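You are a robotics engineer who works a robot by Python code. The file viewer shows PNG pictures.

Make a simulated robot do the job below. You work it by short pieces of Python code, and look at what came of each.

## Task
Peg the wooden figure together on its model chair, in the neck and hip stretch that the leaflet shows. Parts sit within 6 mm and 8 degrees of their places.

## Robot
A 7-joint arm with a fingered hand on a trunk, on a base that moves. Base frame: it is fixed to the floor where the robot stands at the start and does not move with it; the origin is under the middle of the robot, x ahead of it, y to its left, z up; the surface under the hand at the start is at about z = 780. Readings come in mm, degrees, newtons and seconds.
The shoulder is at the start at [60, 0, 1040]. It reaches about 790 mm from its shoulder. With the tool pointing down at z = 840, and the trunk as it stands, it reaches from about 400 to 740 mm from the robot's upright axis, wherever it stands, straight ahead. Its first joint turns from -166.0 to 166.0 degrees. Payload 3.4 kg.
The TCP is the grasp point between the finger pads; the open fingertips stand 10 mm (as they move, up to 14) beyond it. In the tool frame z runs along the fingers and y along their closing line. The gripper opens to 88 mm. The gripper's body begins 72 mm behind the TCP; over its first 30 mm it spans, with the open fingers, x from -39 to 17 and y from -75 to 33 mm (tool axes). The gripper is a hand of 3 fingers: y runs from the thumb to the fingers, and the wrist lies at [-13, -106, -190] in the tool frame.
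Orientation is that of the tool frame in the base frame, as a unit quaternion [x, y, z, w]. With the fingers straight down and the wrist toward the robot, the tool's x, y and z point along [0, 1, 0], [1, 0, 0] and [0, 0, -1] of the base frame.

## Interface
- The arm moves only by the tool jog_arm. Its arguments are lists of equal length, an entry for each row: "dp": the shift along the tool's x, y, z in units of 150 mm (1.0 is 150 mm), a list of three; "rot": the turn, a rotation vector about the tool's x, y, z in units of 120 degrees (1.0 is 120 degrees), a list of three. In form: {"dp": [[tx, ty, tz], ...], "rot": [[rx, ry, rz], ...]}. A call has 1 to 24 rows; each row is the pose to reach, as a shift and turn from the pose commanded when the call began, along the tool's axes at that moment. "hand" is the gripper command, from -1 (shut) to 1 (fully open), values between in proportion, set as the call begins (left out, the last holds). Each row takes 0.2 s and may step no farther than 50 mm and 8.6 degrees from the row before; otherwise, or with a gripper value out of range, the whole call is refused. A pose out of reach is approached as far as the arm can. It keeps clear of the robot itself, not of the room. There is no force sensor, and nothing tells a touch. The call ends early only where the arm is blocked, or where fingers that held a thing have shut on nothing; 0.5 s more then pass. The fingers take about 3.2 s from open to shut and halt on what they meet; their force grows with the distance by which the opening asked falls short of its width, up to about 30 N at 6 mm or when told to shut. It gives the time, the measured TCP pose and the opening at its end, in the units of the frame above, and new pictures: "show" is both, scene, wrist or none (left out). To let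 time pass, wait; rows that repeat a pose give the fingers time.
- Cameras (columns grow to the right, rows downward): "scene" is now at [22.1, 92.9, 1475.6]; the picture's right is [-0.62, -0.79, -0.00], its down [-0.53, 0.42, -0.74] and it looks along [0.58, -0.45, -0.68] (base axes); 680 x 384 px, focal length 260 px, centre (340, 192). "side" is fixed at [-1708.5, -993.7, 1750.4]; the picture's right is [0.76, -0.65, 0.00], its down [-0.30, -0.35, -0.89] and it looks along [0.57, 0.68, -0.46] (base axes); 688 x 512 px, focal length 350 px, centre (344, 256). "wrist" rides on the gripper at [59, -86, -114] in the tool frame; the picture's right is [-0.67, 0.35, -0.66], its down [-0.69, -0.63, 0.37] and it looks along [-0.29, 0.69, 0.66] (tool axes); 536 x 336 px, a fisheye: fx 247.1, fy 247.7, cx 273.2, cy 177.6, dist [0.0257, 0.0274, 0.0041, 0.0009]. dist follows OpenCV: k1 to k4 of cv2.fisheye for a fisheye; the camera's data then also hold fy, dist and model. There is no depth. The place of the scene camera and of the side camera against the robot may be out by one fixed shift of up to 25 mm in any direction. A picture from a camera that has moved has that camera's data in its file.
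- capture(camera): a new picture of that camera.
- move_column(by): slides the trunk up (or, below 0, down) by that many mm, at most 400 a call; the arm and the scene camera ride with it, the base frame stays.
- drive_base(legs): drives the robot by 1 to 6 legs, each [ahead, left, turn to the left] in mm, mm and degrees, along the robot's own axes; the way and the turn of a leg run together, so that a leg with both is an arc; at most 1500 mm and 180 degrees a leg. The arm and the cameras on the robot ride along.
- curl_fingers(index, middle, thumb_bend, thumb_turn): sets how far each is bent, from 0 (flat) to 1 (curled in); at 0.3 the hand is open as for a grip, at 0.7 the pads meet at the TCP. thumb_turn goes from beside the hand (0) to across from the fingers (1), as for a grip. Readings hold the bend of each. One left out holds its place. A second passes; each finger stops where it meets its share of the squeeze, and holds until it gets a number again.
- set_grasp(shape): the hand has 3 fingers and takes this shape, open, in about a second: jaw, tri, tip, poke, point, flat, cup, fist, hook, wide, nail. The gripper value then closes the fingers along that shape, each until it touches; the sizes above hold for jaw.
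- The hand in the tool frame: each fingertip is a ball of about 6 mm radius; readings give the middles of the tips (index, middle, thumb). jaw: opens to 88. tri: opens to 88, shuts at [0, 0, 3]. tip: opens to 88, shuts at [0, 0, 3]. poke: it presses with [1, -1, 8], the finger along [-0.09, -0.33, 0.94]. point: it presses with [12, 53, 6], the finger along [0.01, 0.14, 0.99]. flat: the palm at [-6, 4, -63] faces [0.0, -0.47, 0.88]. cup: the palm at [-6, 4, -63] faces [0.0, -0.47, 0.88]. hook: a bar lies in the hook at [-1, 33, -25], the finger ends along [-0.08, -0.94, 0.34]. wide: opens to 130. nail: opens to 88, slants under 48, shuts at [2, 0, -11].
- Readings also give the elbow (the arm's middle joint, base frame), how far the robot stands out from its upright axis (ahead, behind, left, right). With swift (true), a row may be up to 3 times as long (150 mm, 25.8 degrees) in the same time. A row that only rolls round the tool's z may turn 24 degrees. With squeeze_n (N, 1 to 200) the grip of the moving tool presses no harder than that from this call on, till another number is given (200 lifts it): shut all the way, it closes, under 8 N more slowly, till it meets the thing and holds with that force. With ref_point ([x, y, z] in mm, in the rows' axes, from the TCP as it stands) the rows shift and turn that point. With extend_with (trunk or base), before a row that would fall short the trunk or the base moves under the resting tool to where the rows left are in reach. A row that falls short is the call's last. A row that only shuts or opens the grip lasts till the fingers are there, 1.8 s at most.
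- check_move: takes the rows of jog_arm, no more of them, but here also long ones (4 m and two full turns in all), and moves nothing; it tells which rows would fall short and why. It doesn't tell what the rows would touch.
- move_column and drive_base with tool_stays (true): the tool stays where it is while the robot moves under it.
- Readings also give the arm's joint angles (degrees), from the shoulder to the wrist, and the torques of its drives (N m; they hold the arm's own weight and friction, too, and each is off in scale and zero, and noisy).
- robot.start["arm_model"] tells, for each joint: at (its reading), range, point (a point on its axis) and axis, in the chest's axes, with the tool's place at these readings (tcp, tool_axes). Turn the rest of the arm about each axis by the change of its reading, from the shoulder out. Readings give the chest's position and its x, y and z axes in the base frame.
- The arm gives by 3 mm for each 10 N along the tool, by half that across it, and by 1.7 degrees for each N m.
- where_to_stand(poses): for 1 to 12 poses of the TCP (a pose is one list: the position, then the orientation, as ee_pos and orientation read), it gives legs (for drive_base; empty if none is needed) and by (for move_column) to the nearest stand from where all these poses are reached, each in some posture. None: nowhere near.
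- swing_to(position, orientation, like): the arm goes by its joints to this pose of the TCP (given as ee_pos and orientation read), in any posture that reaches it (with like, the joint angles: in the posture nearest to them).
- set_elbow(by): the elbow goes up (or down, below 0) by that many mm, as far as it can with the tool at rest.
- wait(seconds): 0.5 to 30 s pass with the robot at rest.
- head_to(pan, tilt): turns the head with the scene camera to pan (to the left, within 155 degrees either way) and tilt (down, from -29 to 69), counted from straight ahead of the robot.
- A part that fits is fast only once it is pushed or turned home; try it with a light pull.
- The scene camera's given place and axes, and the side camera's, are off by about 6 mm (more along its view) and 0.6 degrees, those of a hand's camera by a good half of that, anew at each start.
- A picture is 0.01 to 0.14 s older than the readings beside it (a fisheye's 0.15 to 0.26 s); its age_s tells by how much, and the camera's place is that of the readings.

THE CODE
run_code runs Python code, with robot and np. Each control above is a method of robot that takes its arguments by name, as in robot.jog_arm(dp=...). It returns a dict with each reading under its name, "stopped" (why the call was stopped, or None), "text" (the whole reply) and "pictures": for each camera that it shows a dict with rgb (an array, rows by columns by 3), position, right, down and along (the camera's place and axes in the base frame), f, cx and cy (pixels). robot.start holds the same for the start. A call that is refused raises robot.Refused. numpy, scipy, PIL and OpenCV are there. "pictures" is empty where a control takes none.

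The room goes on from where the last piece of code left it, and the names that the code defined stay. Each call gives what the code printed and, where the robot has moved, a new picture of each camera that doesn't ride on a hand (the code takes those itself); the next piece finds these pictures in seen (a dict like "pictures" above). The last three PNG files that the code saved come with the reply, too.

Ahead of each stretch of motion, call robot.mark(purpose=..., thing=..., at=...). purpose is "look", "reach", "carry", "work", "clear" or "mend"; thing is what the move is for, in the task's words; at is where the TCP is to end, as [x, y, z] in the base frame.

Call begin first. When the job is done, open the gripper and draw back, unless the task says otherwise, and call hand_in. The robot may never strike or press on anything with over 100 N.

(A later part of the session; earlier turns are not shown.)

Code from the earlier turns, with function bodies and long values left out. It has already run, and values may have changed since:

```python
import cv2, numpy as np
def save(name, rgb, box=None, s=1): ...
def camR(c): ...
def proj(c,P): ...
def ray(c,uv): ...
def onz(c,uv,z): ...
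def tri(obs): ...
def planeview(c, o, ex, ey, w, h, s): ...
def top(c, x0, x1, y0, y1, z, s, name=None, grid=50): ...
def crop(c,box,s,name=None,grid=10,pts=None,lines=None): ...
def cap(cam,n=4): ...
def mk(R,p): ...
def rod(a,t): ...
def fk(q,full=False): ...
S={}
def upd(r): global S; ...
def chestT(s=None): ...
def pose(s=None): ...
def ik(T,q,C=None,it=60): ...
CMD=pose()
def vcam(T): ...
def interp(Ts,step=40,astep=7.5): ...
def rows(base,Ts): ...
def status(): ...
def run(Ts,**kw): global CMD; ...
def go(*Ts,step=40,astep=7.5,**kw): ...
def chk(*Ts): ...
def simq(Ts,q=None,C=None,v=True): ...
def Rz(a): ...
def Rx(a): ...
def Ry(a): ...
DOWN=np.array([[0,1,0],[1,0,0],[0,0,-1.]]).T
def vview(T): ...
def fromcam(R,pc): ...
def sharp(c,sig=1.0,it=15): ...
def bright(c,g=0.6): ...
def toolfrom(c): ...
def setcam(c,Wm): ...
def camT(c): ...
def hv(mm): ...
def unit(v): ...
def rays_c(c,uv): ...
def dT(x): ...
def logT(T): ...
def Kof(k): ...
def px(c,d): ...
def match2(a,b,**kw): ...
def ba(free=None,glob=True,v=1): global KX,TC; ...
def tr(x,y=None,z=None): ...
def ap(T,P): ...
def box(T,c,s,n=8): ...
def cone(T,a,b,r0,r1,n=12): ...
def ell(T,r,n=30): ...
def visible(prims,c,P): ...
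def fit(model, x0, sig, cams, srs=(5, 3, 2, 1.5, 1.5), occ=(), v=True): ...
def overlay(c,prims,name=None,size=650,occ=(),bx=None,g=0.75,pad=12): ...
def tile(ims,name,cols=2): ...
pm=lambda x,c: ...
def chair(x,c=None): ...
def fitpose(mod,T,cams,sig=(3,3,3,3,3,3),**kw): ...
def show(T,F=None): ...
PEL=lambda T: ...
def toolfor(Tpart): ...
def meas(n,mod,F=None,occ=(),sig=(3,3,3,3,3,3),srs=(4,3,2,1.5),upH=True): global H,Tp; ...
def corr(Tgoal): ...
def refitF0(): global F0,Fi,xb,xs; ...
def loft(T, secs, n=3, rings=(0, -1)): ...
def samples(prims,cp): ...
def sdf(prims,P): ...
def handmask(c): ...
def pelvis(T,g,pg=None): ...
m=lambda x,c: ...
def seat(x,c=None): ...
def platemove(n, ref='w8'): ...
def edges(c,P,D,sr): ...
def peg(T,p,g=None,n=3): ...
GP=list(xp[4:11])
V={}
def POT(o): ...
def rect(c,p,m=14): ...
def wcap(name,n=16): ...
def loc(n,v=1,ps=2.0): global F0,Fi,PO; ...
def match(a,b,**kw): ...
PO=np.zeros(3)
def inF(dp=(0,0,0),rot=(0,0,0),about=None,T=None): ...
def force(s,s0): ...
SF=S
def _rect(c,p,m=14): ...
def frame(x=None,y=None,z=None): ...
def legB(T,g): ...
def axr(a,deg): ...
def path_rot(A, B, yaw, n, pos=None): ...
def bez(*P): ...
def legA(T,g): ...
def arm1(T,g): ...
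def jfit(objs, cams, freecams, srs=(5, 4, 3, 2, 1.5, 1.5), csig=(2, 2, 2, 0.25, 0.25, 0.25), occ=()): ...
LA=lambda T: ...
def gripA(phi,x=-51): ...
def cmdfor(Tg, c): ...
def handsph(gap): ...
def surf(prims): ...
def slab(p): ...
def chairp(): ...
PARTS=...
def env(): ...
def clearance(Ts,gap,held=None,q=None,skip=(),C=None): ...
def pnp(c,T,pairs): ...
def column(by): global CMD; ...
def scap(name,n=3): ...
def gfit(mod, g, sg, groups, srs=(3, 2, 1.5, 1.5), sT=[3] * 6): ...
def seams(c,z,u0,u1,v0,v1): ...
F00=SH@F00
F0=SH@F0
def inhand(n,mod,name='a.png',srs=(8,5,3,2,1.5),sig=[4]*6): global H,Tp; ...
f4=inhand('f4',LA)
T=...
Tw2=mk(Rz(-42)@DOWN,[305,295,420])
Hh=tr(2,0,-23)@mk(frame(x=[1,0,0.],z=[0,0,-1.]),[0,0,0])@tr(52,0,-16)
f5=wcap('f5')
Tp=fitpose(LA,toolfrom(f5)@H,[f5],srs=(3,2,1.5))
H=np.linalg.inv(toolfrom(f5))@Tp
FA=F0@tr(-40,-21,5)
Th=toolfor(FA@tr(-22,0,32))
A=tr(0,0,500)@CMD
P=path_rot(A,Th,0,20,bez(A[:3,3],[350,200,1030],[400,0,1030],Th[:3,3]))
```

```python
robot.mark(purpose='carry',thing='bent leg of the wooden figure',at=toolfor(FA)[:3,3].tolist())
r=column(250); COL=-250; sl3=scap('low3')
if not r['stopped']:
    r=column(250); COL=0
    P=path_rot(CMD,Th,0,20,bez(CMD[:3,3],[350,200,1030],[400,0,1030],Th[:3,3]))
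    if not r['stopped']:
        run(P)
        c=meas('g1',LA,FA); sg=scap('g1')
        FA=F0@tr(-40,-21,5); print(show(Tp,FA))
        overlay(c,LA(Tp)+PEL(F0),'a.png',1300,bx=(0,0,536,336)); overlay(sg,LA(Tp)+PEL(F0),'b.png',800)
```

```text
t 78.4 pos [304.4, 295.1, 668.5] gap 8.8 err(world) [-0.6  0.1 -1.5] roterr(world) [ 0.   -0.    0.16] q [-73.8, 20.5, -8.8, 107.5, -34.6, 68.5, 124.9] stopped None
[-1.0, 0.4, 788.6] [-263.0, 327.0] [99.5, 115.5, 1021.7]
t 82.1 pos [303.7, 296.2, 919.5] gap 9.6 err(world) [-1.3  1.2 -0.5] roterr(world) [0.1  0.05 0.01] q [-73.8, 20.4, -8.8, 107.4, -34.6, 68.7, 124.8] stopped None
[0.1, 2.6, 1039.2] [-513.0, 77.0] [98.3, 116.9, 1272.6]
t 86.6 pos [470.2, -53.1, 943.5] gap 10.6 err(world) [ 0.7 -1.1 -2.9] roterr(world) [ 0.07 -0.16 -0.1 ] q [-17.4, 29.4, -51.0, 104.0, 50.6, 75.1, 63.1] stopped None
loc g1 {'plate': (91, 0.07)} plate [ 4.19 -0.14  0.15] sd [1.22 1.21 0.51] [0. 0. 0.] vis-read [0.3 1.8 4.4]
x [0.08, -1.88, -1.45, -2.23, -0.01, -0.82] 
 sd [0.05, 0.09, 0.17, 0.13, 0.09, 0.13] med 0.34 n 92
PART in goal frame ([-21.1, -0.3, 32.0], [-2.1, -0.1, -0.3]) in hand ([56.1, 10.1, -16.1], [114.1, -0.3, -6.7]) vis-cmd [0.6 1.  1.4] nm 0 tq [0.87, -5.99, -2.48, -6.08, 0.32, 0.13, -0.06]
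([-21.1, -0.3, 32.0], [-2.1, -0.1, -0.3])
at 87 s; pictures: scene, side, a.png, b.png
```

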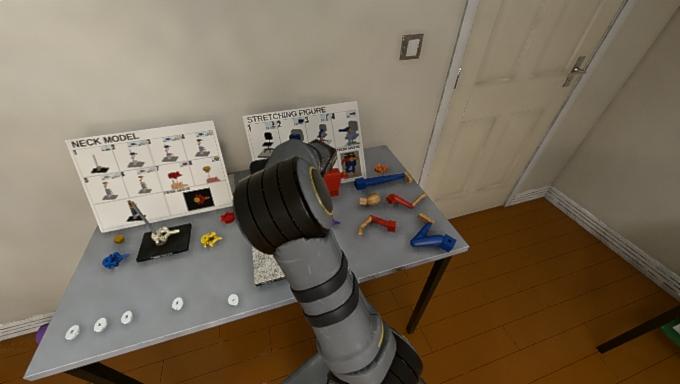

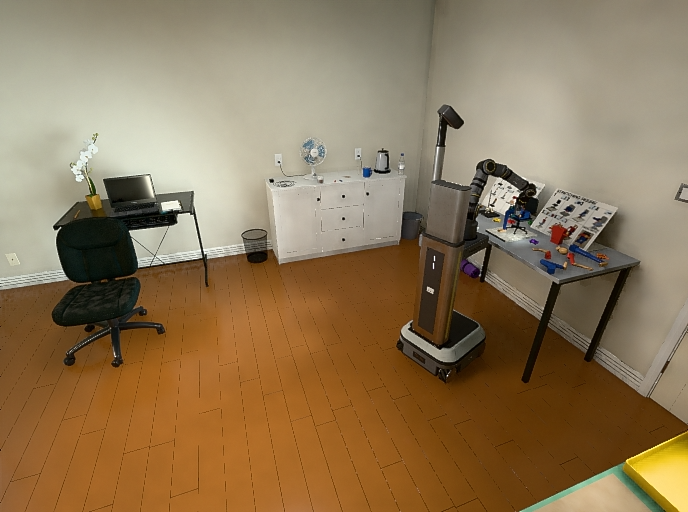

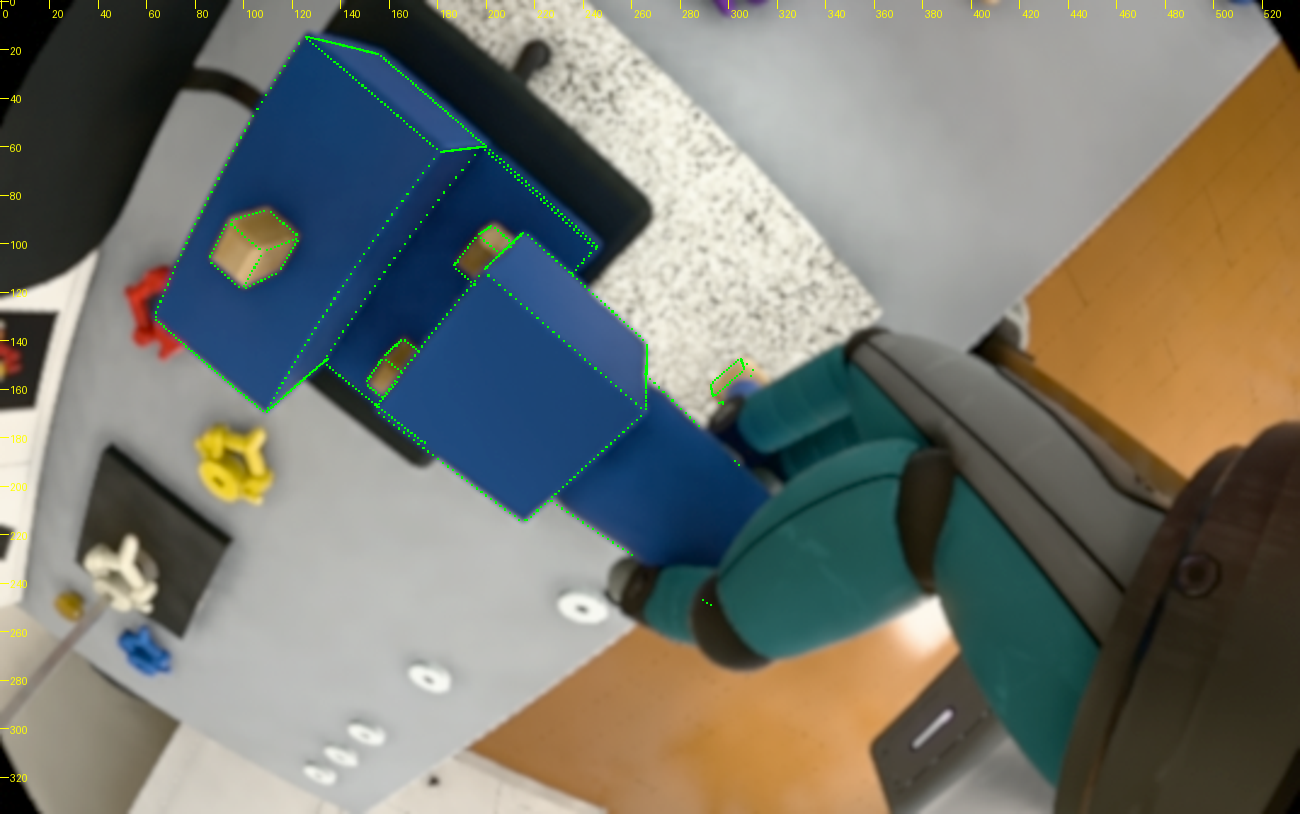

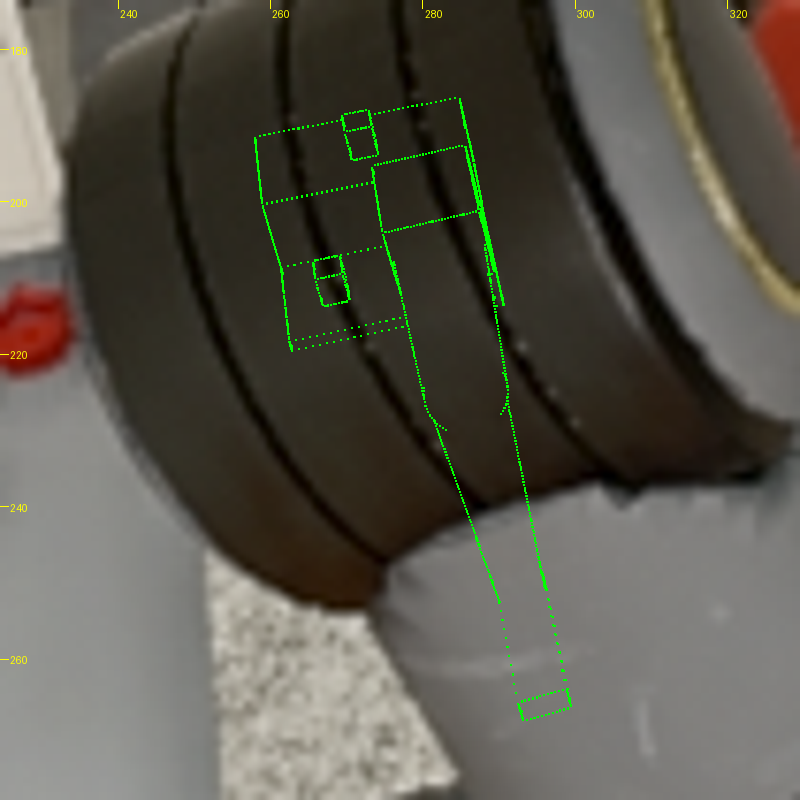

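```python
g1=V['g1']; w19=V['w19']
oP=dict(mod=lambda T,g:pelvis(T,g),T=F0.copy(),g=GP,sg=[.5,.5,.5,.5,0,.3,.3]); 
jfit([oP],[w19,g1],[g1],srs=(3,2,1.5,1.5),csig=(1,1,.5,.2,.2,.2),occ=lambda c:LA(Tp) if c is g1 else [])
print('pelvis',show(oP['T'],F0)); print('single',show(fitpose(PEL,F0,[g1],occ=LA(Tp),srs=(3,2,1.5),v=False),F0))
def meas2(n,mod,goal,ref,srs=(4,3,2,1.5),cap_=True,fixed=False,show_=True,ps=2.0):
    # ref(F0)->prims of what is assembled; goal: pose in F0
    global H,Tp,FG
    c=wcap(n) if cap_ else V[n]; loc(n,ps=ps)
    if not fixed: Tp=fitpose(mod,toolfrom(c)@H,[c],srs=srs,occ=ref(F0),v=False); H=np.linalg.inv(toolfrom(c))@Tp
    else: Tp=toolfrom(c)@H
    Fr=fitpose(ref,F0,[c],sig=(2,2,1,.15,.15,.3),occ=mod(Tp),srs=(4,3,2,1.5),v=False); FG=Fr@goal; c['Fr']=Fr; c['Tp']=Tp
    print('ref',show(Fr,F0),'\nPART in goal',show(Tp,FG),' (by plate',show(Tp,F0@goal)[0],') tool in part',show(np.linalg.inv(H)),'vis-cmd',np.round(F0[:3,:3].T@(toolfrom(c)[:3,3]-CMD[:3,3]),1),'F',force(S,SF),S['fingertips'])
    if show_: overlay(c,mod(Tp)+ref(Fr),'a.png',1000)
    return c
SF=S; GOA=tr(-40,-21,5)
meas2('g1',LA,GOA,PEL,cap_=False)
go(corr(FG@tr(-4,0,24)),corr(FG@tr(-0.5,0,18.5)),step=8)
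meas2('g2',LA,GOA,PEL);
```

```text
<lambda> ([576.9, -92.9, 905.0], [0.4, 0.2, -20.8]) [39.5, 80.1, 38.7, 39.7, 5.0, 39.8, 21.1]
cam g1 [-0.56  0.5   0.31 -0.28  0.01 -0.26] vis-read [0.2 3.1 4.8]
pelvis ([-1.2, 0.5, 1.6], [0.4, 0.2, 0.3])
single ([-1.1, 0.1, 2.0], [0.5, -0.3, 0.2])
loc g1 {'plate': (91, 0.07)} plate [ 4.19 -0.14  0.15] sd [1.22 1.21 0.51] [0. 0. 0.] vis-read [0.3 1.8 4.4]
ref ([-0.7, -1.7, 1.8], [0.1, -0.1, -0.2]) 
PART in goal ([-20.2, 1.2, 30.4], [-2.3, 0.0, -0.2])  (by plate [-21.1, -0.4, 32.0] ) tool in part ([-54.5, 21.7, 8.4], [-114.2, 6.0, -3.0]) vis-cmd [0.6 1.  1.4] F [0. 0. 0.] [[4.9, 7.0, 1.8], [-9.1, 3.7, 0.3], [1.2, -9.0, 0.9]]
t 88.0 pos [486.6, -60.7, 934.2] gap 10.2 err(world) [-0.7 -0.  -1.2] roterr(world) [ 0.14 -0.01 -0.08] q [-12.1, 34.9, -47.9, 98.8, 54.7, 77.6, 60.9] stopped None
loc g2 {'plate': (60, 0.06)} plate [ 4.19 -0.14  0.15] sd [1.19 1.2  0.54] [0. 0. 0.] vis-read [1.7 1.4 2.4]
ref ([-1.6, -1.1, 2.5], [0.0, 0.1, 0.1]) 
PART in goal ([-0.3, -0.4, 17.0], [-0.2, 0.4, -0.3])  (by plate [-1.8, -1.6, 19.6] ) tool in part ([-54.3, 22.3, 8.2], [-113.8, 5.4, -3.4]) vis-cmd [0.4 1.6 1.2] F [ 0.1  0.2 -2. ] [[4.9, 7.0, 1.8], [-8.5, 3.0, -0.3], [1.2, -9.0, 0.9]]
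at 88 s; pictures: scene, side, a.png
```

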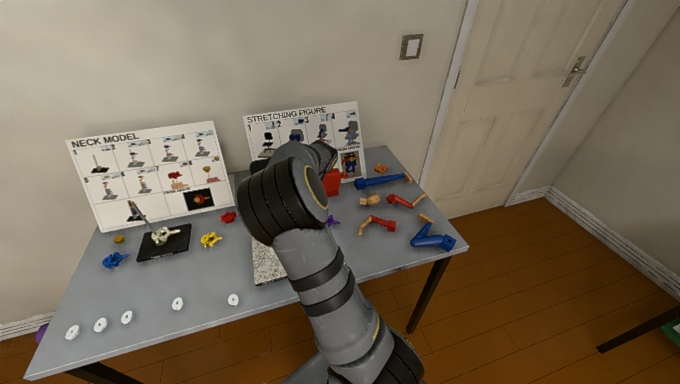

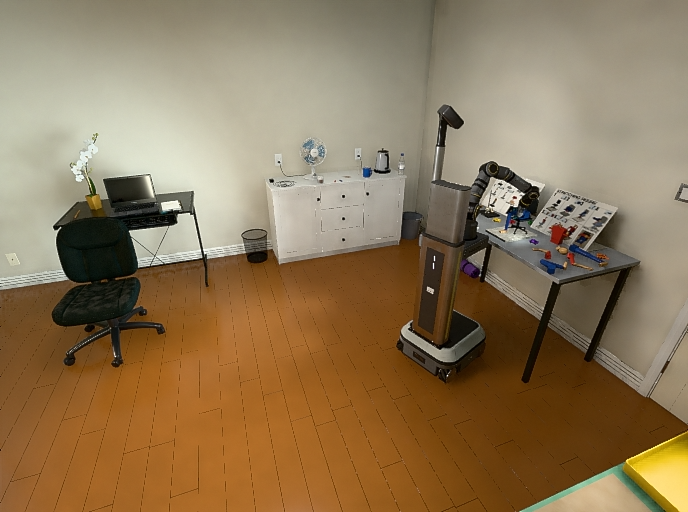

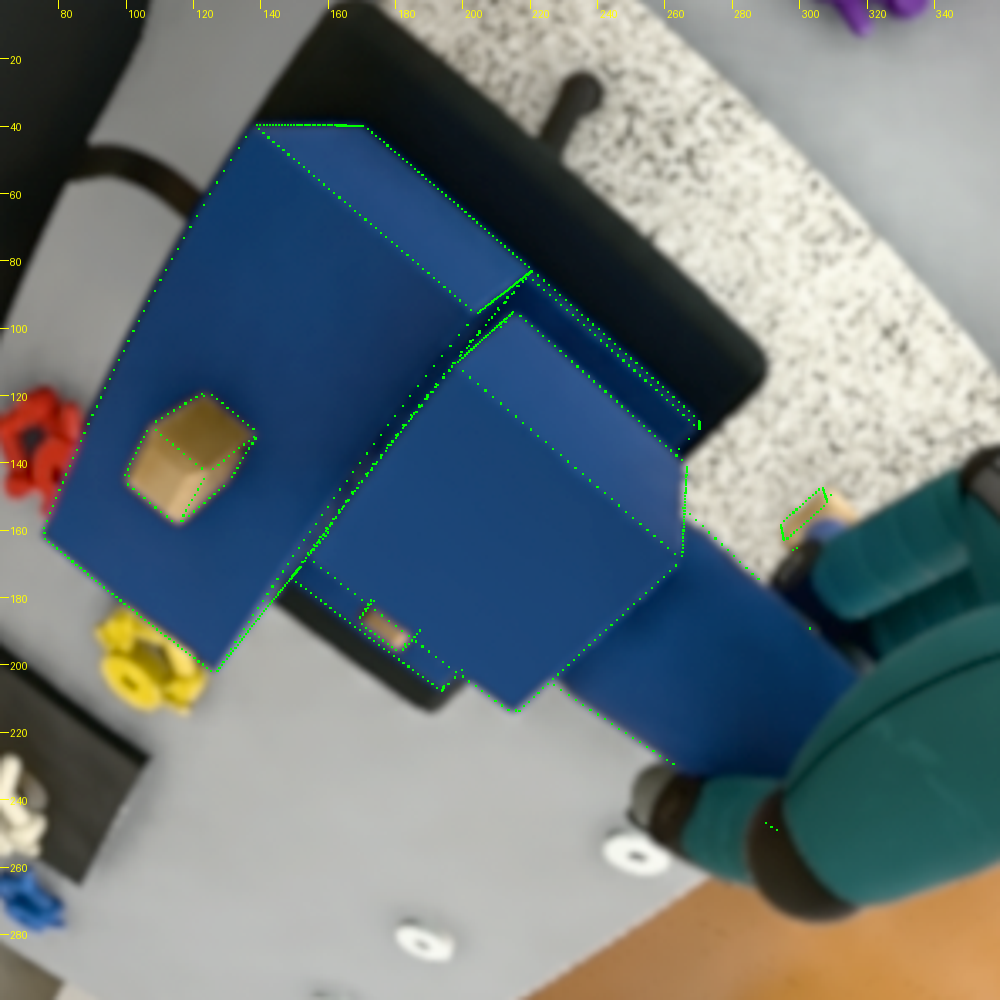

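```python
SF=S
robot.mark(purpose='work',thing='bent leg onto its hip peg',at=(CMD[:3,3]-[0,0,17]).tolist())
go(corr(FG@tr(0,0,15.5)),corr(FG@tr(0,0,8.5)),step=2.5)
meas2('g3',LA,GOA,PEL);
```

```text
t 89.3 pos [487.0, -60.3, 925.3] gap 10.2 err(world) [-0.5  0.3 -1.3] roterr(world) [-0.07  0.13  0.27] q [-11.7, 35.6, -47.1, 99.7, 55.7, 76.3, 59.1] stopped None
loc g3 {'plate': (50, 0.07)} plate [ 4.19 -0.14  0.15] sd [1.17 1.19 0.59] [0. 0. 0.] vis-read [2.1 2.4 2.5]
ref ([-0.9, -0.6, 1.7], [-0.1, -0.1, -0.7]) 
PART in goal ([0.5, -0.1, 11.6], [-0.6, -2.0, 0.4])  (by plate [-0.7, -0.2, 13.3] ) tool in part ([-54.9, 22.3, 8.5], [-113.3, 7.7, -2.8]) vis-cmd [0.6 3.  1.2] F [1.8 0.7 0.8] [[4.9, 5.6, 1.6], [-8.5, 3.0, -0.3], [-0.1, -9.8, 0.7]]
at 89 s; pictures: scene, side, a.png
```

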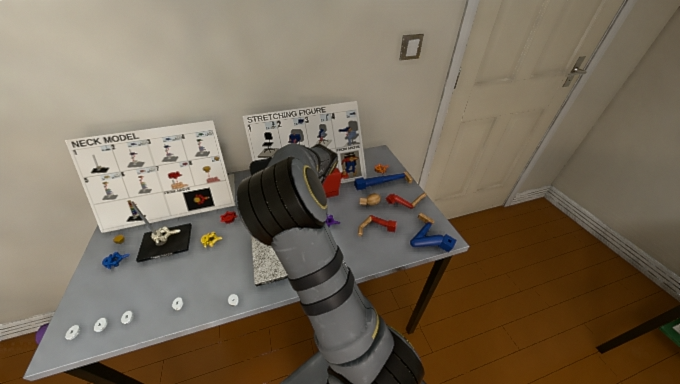

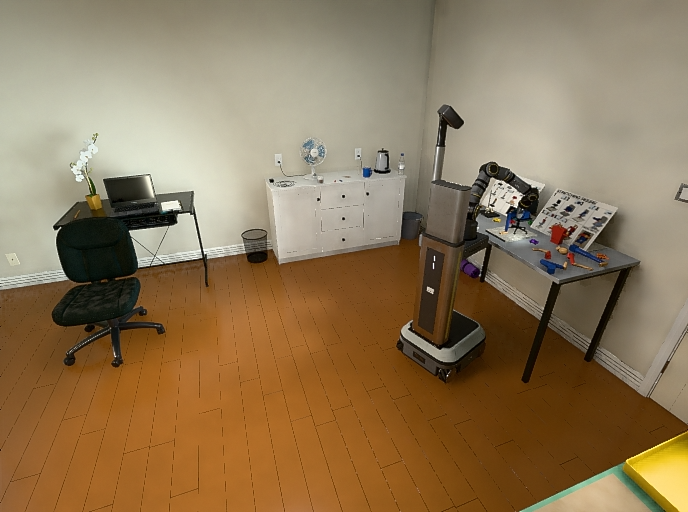

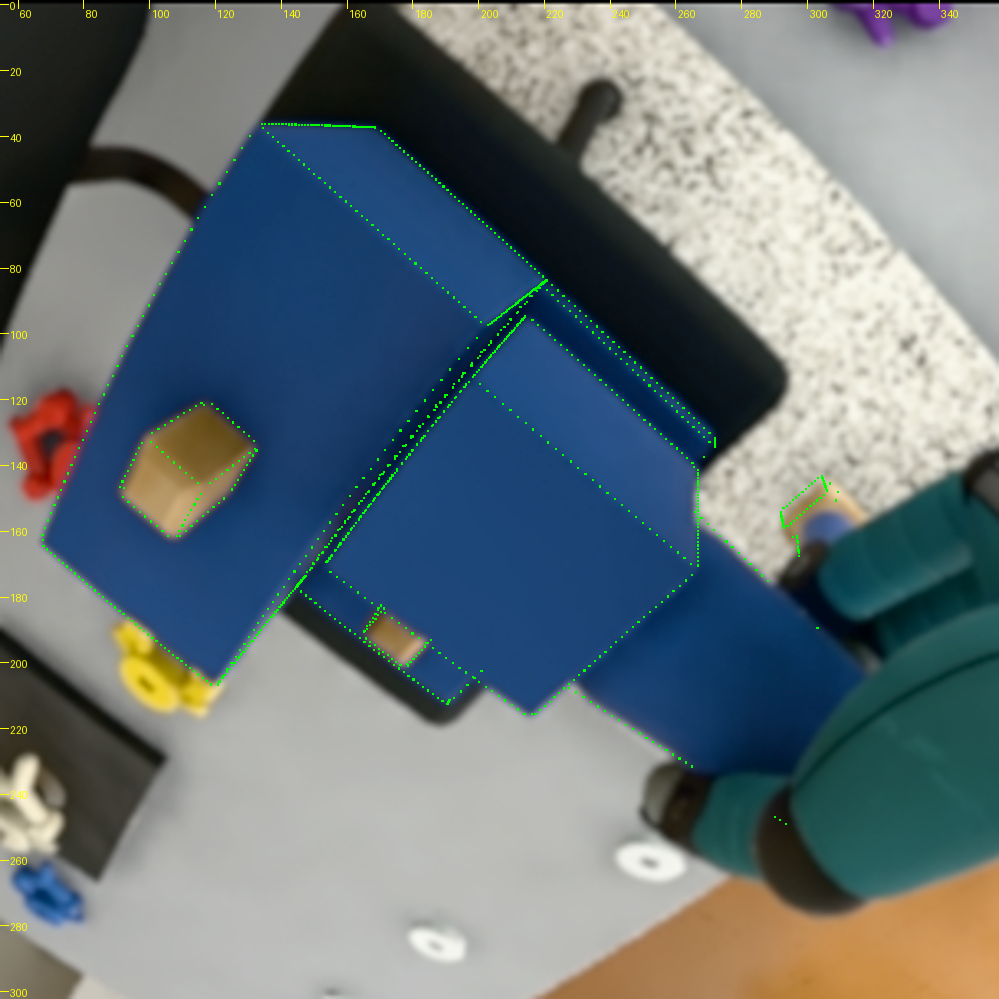

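```python
gp=lambda:ap(Tp,[-54,0,16])
A=inF((-0.3,0,0),(0.4,5,0),gp()); B=inF((0,0,-4),(0,2,0),gp(),A)
go(A,B,step=2,astep=2)
meas2('g4',LA,GOA,PEL,srs=(8,5,3,2,1.5));
```

```text
t 90.8 pos [488.0, -60.1, 922.1] gap 10.1 err(world) [ 1.8 -0.1 -0.8] roterr(world) [ 0.11 -0.26  0.26] q [-8.8, 40.1, -45.7, 93.7, 54.5, 83.4, 63.6] stopped None
loc g4 {'plate': (59, 0.07)} plate [ 4.19 -0.14  0.15] sd [1.1  1.15 0.54] [0. 0. 0.] vis-read [1.2 2.1 1.7]
ref ([-0.7, -0.9, 1.9], [-0.2, -0.2, -0.5]) 
PART in goal ([0.7, 0.2, 6.9], [2.6, 3.6, 0.8])  (by plate [-0.3, -0.3, 8.7] ) tool in part ([-55.5, 23.1, 2.4], [-116.0, 8.8, -3.8]) vis-cmd [2.1 2.9 0.8] F [6.3 1.7 1.7] [[3.5, 5.0, 1.6], [-8.5, 3.0, -0.3], [-1.1, -10.0, 1.5]]
at 91 s; pictures: scene, side, a.png
```

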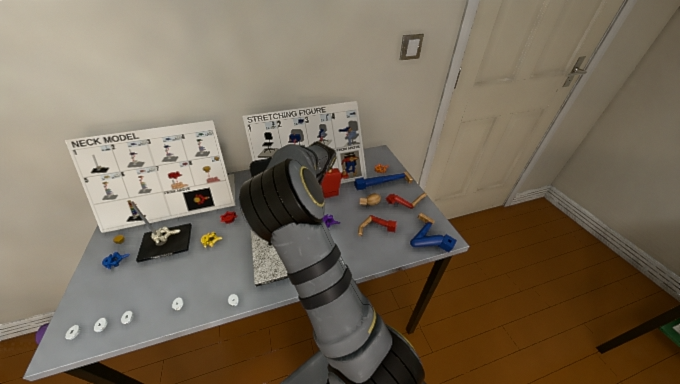

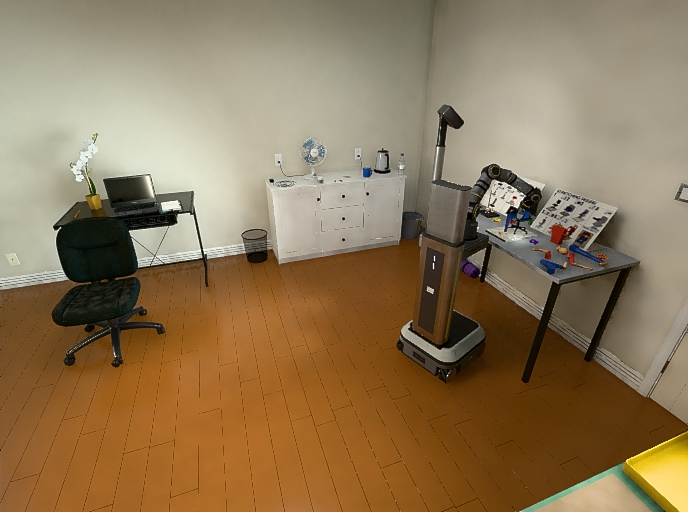

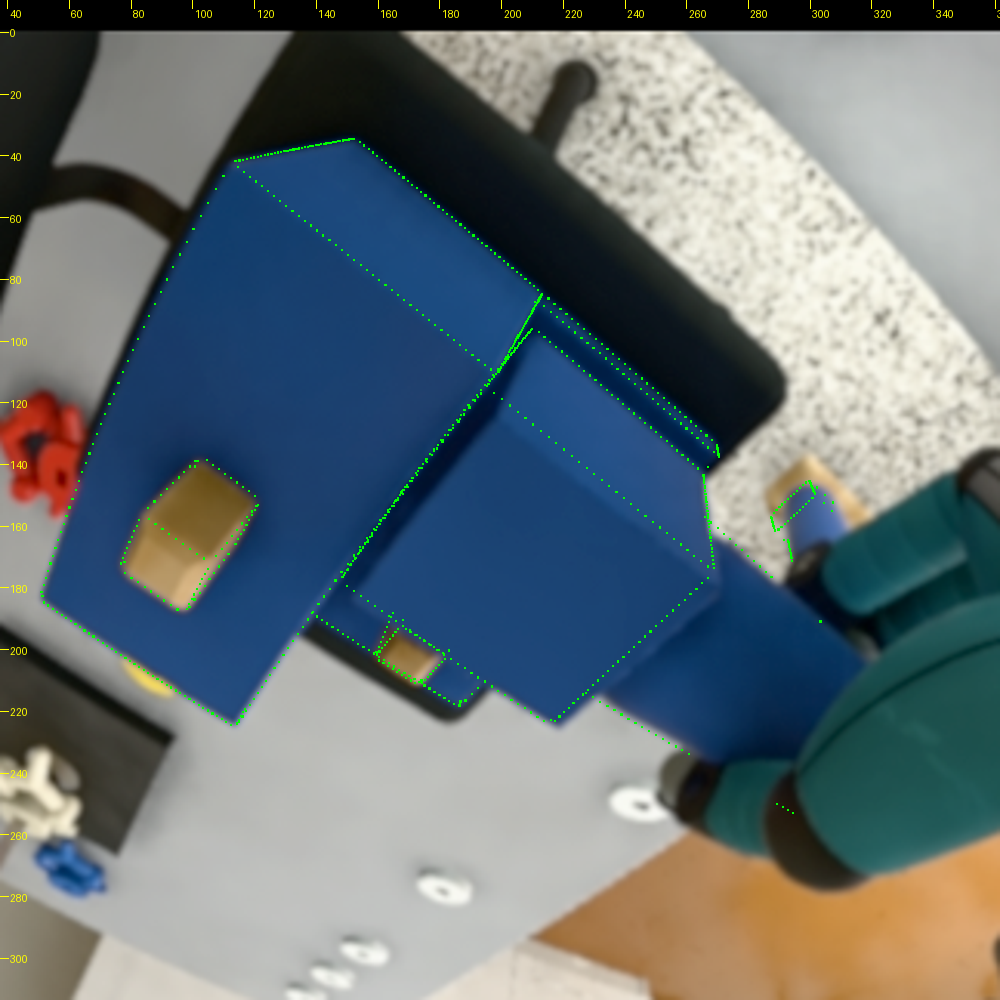

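```python
c=V['g4']
T=pnp(c,Tp,[((17.7,16.9,32),(153,182)),((-17.7,16.9,32),(218,225)),((-17.7,-16.9,32),(272,181)),((17.7,-16.9,32),(199,121)),((17.7,-16.9,0),(212,97)),((-17.7,-16.9,0),(266,142))])
H=np.linalg.inv(toolfrom(c))@T
meas2('g4',LA,GOA,PEL,srs=(2,1.5,1.5),cap_=False);
```

```text
pnp res [-1.4 -0.2  0.6 -0.1 -0.4 -1.5  0.5  1.3  0.2 -0.5  0.6  1. ]
loc g4 {'plate': (58, 0.07)} plate [ 4.19 -0.14  0.15] sd [1.1  1.15 0.55] [0. 0. 0.] vis-read [1.2 2.1 1.7]
ref ([-0.7, -0.9, 1.9], [-0.2, -0.2, -0.5]) 
PART in goal ([0.3, 0.0, 6.8], [-0.3, -0.5, 0.1])  (by plate [-0.7, -0.5, 8.6] ) tool in part ([-54.9, 22.5, 7.6], [-113.3, 13.0, -2.7]) vis-cmd [2.1 2.9 0.8] F [6.3 1.7 1.7] [[3.5, 5.0, 1.6], [-8.5, 3.0, -0.3], [-1.1, -10.0, 1.5]]
at 91 s; pictures: a.png
```

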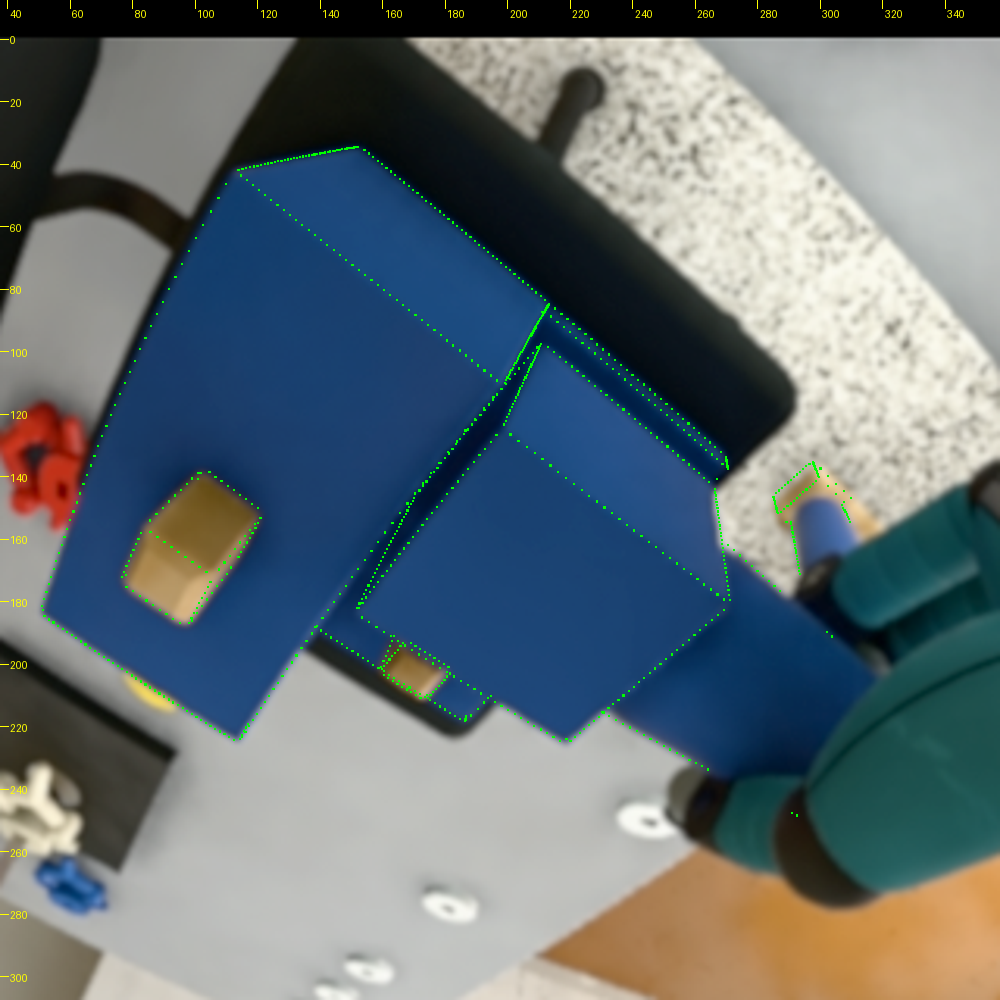

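```python
go(inF((-0.3,0,-8.5),(0,1.5,0),gp()),step=2)
H=np.linalg.inv(corr(Tp)@np.linalg.inv(V['g4']['cmd'])@toolfrom(V['g4']))@FG@tr(0,0,1)
meas2('g5',LA,GOA,PEL,srs=(3,2,1.5,1.5));
```

```text
t 92.1 pos [487.7, -60.1, 915.0] gap 10.1 err(world) [ 2.  -0.3  0.5] roterr(world) [-0.14 -0.62  0.27] q [-8.0, 41.5, -45.0, 92.7, 54.6, 84.0, 63.8] stopped None
loc g5 {'plate': (59, 0.07)} plate [ 4.19 -0.14  0.15] sd [1.07 1.13 0.55] [0. 0. 0.] vis-read [1.3 2.  2.5]
ref ([-0.8, -1.2, 2.5], [-0.1, -0.3, -0.5]) 
PART in goal ([-0.2, 0.3, 0.4], [0.3, 0.3, 0.3])  (by plate [-1.2, -0.6, 2.6] ) tool in part ([-54.5, 22.7, 6.4], [-114.1, 13.5, -2.8]) vis-cmd [2.5 2.8 3. ] F [6.9 3.4 3.8] [[3.5, 5.0, 1.6], [-8.4, 1.4, -0.4], [-0.6, -11.1, 1.3]]
at 92 s; pictures: scene, side, a.png
```

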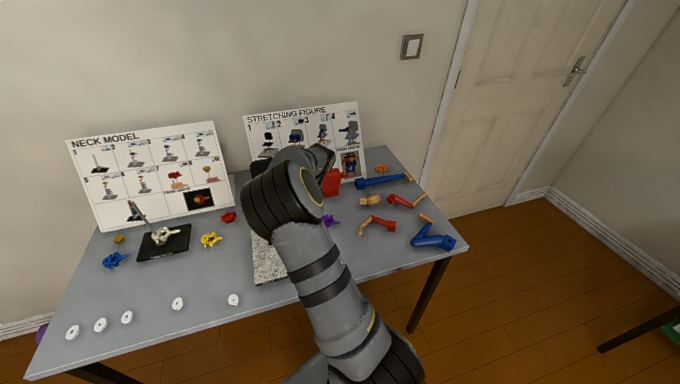

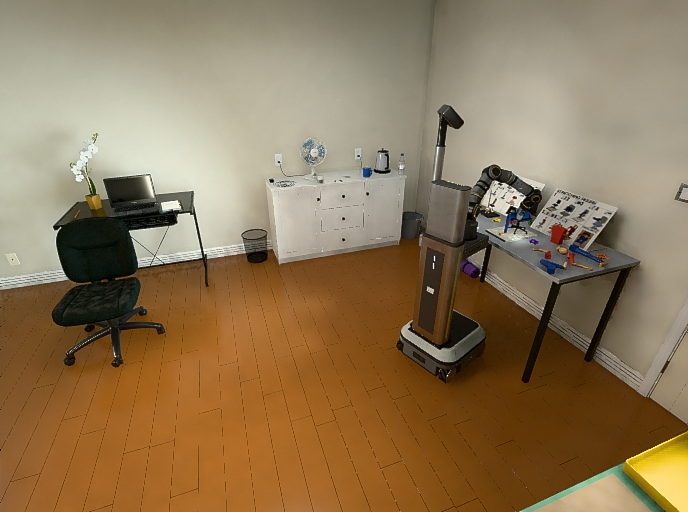

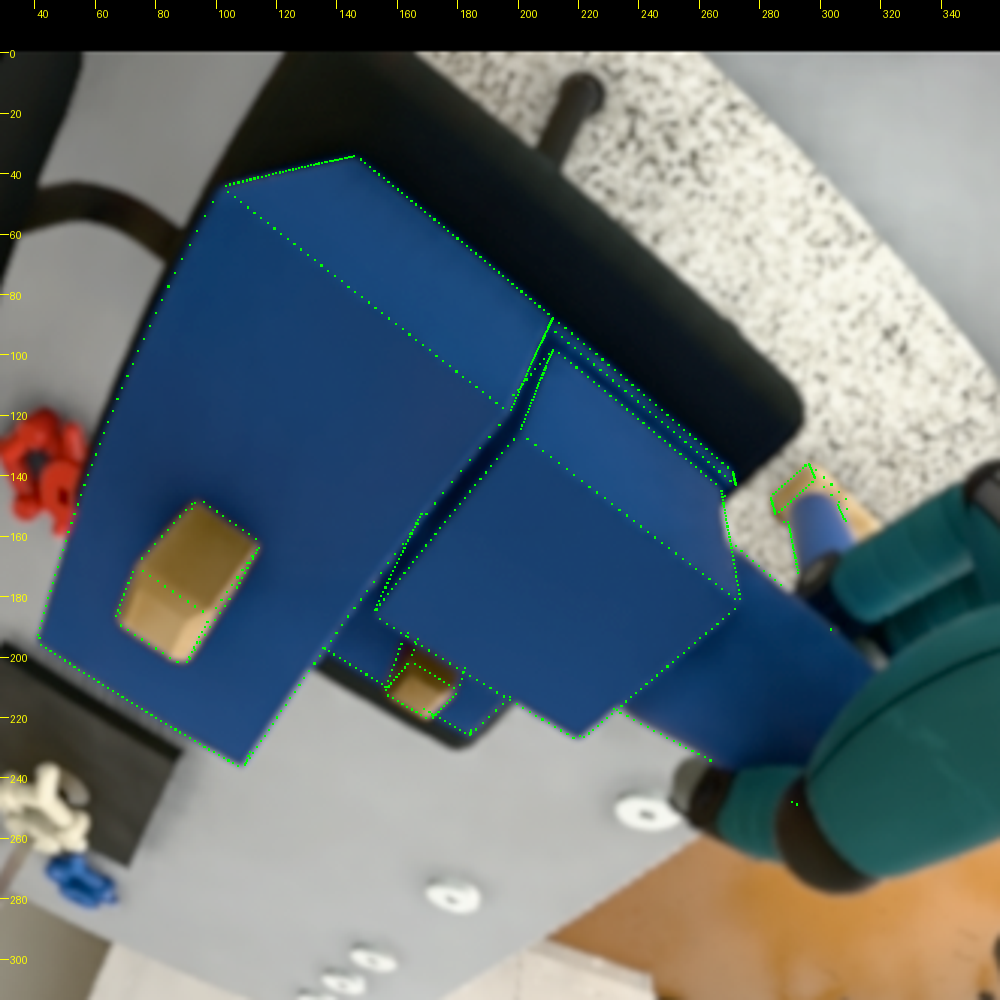

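```python
PO_=tr(-1.1,0.3,1.7)
F00=F00@PO_; F0=POT(PO)@F00; Fi=np.linalg.inv(F0)
PARTS['legA']=lambda:LA(F0@GOA)
ASM=lambda F:PEL(F)+LA(F@GOA)
off=CMD[:3,3]-toolfrom(V['g5'])[:3,3]+F0[:3,:3]@[1.5,-1,2]; print(off)
Rp=F0[:3,:3]@Rx(30)@frame(x=[1,0,0.],z=[0,0,-1.])
Tpress=mk(Rp,ap(F0,[-40,-23,37+9])+off)
A=tr(0,0,1.5)@CMD; B=A@tr(0,0,-58)
P=interp([A,B],20)+path_rot(B,tr(0,0,22)@Tpress,0,7,bez(B[:3,3],B[:3,3]+[0,0,45],Tpress[:3,3]+[0,0,45],Tpress[:3,3]+[0,0,22]))
clearance([tr(-off)@T for T in [A]+P],50); clearance([tr(-off)@Tpress],0)
robot.mark(purpose='clear',thing='bent leg of the wooden figure',at=B[:3,3].tolist())
run([CMD],hand=hv(54),squeeze_n=200); print(S['fingertips'])
```

```text
[-2.322 -3.176 -0.973]
0 [488 -57 917] [ -9  41 -45  93  54  84  65]  hand4-legA -9 | arm13-chair 103
1 [482 -73 925] [ -7  41 -46  92  53  86  64]  hand1-legA -4 | arm13-chair 115
2 [477 -90 932] [ -5  41 -47  90  53  88  63]  hand1-legA 7 | arm13-chair 128
3 [ 471 -107  940] [ -2  41 -47  89  52  90  62]  hand1-legA 20 | arm13-chair 142
4 [ 475 -107  957] [ -6  38 -50  88  48  89  65]  hand1-legA 20 | arm13-chair 145
5 [ 483 -106  970] [-10  37 -52  86  44  88  68]  hand0-legA 21 | arm13-chair 145
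6 [ 495 -104  979] [-13  38 -53  82  41  87  71]  hand0-legA 20 | arm13-chair 145
7 [ 508 -103  984] [-16  39 -55  79  38  86  74]  hand0-legA 17 | arm13-chair 143
8 [ 519 -102  984] [-18  40 -56  76  35  84  76]  hand0-legA 17 | arm13-chair 141
9 [ 528 -101  981] [-21  42 -57  75  33  82  78]  hand0-legA 15 | arm13-chair 138
10 [ 531 -100  973] [-25  43 -59  76  29  79  80]  hand0-legA 10 | arm13-chair 134
0 [ 531 -100  951] [-25  44 -58  79  30  76  79]  hand0-legA -2 | arm13-chair 116
t 94.0 pos [486.5, -60.3, 914.2] gap 57.7 err(world) [ 0.8 -0.5 -0.3] roterr(world) [-0.2  -0.37  0.15] q [-8.0, 41.6, -45.0, 92.9, 54.7, 83.9, 63.8] stopped None
[[5.0, 32.5, 3.1], [-9.3, 41.2, 2.5], [-0.3, -34.3, 2.5]]
at 94 s; pictures: scene, side
```

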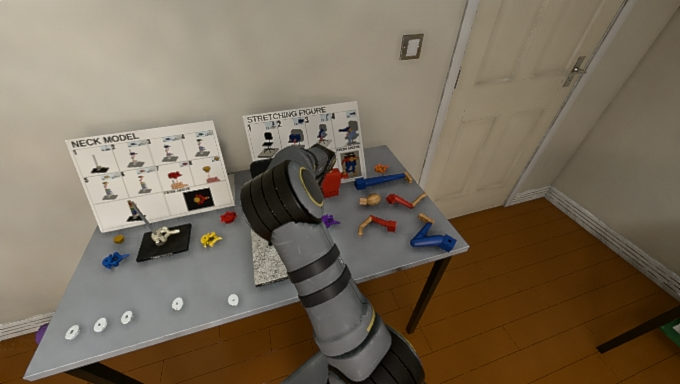

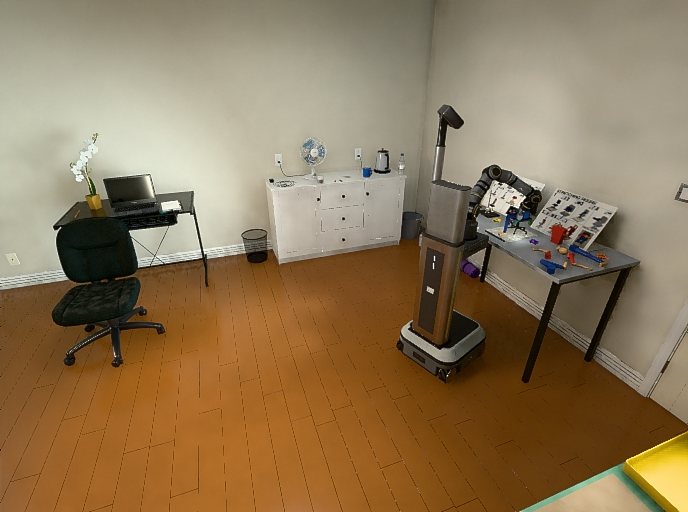

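```python
A=inF((2,0,1.5),(0,-6,0),gp()); B=A@tr(0,0,-58)
P=[A]+interp([A,B],20)
P2=path_rot(B,tr(0,0,14)@Tpress,0,10,bez(B[:3,3],B[:3,3]+[0,0,45],Tpress[:3,3]+[0,0,45],Tpress[:3,3]+[0,0,14]))
clearance([tr(-off)@T for T in P],56)
run(P)
robot.mark(purpose='work',thing='bent leg, pressed home on its peg',at=Tpress[:3,3].tolist())
run(P2,hand=-1)
c=wcap('g6'); loc('g6'); SF=S
Fr=fitpose(PEL,F0,[c],sig=(2,2,1,.15,.15,.3),occ=LA(F0@GOA)); TL=fitpose(LA,Fr@GOA,[c],occ=PEL(Fr),srs=(3,2,1.5)); print(show(Fr,F0),show(TL,Fr@GOA),ap(np.linalg.inv(Fr)@toolfrom(c),S['fingertips']))
overlay(c,PEL(Fr)+LA(TL),'a.png',1000)
```

```text
0 [491 -58 917] [-10  38 -46  97  56  78  61]  hand4-legA -3 | arm13-chair 115
1 [485 -74 924] [ -8  38 -47  96  55  80  60]  hand1-legA 1 | arm13-chair 127
2 [478 -91 932] [ -6  38 -47  95  54  82  59]  hand1-legA 11 | arm13-chair 140
3 [ 472 -108  940] [ -4  38 -48  94  53  84  57]  hand0-chair 18 | arm13-chair 153
t 95.9 pos [469.5, -110.7, 935.2] gap 53.0 err(world) [-0.2 -0.  -3.7] roterr(world) [0.11 0.11 0.27] q [-4.1, 38.8, -48.9, 94.0, 53.7, 84.8, 56.2] stopped None
t 98.5 pos [528.5, -103.7, 963.0] gap 0.0 err(world) [-0.5 -0.4 -1.1] roterr(world) [ 0.3  -0.01  0.03] q [-24.3, 44.0, -58.7, 77.7, 30.4, 77.3, 78.4] stopped None
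loc g6 {'L1': (29, 0.08)} plate [ 4.19 -0.14  0.15] sd [1.47 1.25 1.06] [0. 0. 0.] vis-read [ 2.1  0.9 -0.1]
x [-1.41, -1.6, 1.94, 0.23, -0.09, -3.31] 
 sd [0.07, 0.07, 0.18, 0.11, 0.1, 0.07] med 0.32 n 156
x [0.3, -0.02, -0.23, -0.21, -1.06, 0.05] 
 sd [0.47, 0.38, 0.87, 0.75, 0.34, 0.17] med 0.11 n 54
([-1.4, -1.6, 1.9], [0.2, -0.1, -3.3]) ([0.3, -0.0, -0.2], [-0.2, -1.1, 0.1]) [[-30.995 -23.609  55.338]
 [-46.056 -26.403  53.6  ]
 [-39.071 -22.577  56.709]]
at 99 s; pictures: scene, side, a.png
```

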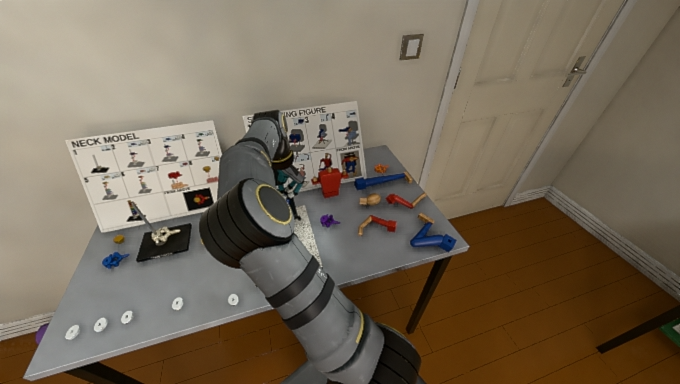

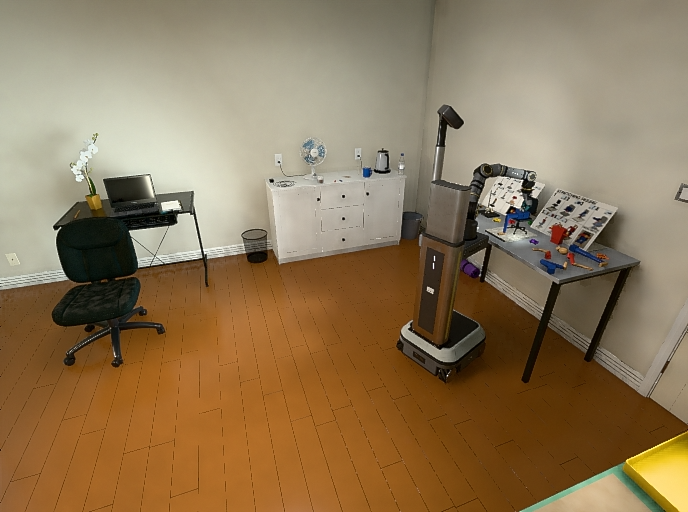

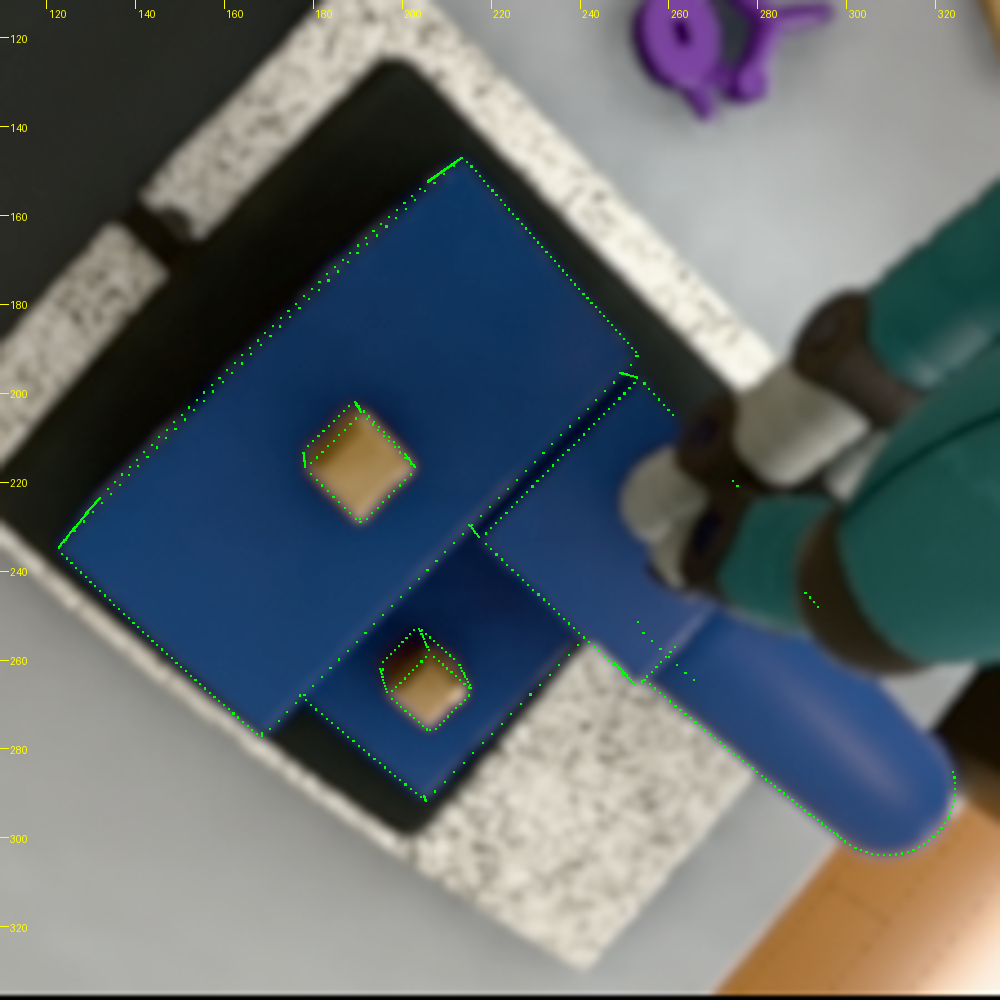

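```python
go(inF((1,3,-9)),inF((1,3,-19)),step=3.5)
c=wcap('g7'); loc('g7')
Fr=fitpose(PEL,Fr,[c],sig=(2,2,1,.15,.15,1),occ=LA(Fr@GOA)); TL=fitpose(LA,Fr@GOA,[c],occ=PEL(Fr),srs=(3,2,1.5)); print(show(Fr,F0),show(TL,Fr@GOA),ap(np.linalg.inv(Fr)@toolfrom(c),S['fingertips']),force(S,SF))
SEAT=lambda T,g=(-15,101,112):[box(T,[g[0],0,-3],[g[1],g[2],2],20),box(T,[-56.3,-0.3,-108.9],[260.7,190,0.5],40)]
overlay(c,PEL(Fr)+LA(TL)+SEAT(F0),'a.png',1300,bx=(0,0,536,336))
```

```text
t 100.5 pos [530.0, -103.1, 949.0] gap 0.0 err(world) [-1.  -2.2  3.9] roterr(world) [ 0.26 -0.23 -0.02] q [-24.4, 44.8, -57.9, 79.1, 31.1, 75.0, 78.4] stopped None
loc g7 {'L1': (12, 0.07)} plate [ 4.19 -0.14  0.15] sd [1.75 1.56 1.33] [0. 0. 0.] vis-read [1.2 1.1 0.3]
x [-0.07, 0.08, -0.59, 0.07, -0.04, -0.38] 
 sd [0.06, 0.07, 0.16, 0.1, 0.09, 0.07] med 0.35 n 158
x [0.66, 1.11, 0.99, 2.02, -0.53, 0.99] 
 sd [0.91, 0.14, 1.55, 0.29, 0.61, 0.11] med 0.14 n 61
([-1.5, -1.5, 1.4], [0.3, -0.1, -3.7]) ([0.7, 1.1, 1.0], [2.0, -0.5, 1.0]) [[-30.503 -22.97   42.32 ]
 [-45.181 -25.308  41.871]
 [-37.986 -18.966  44.342]] [ 2.4 -3.4 11.3]
at 101 s; pictures: scene, side, a.png
```

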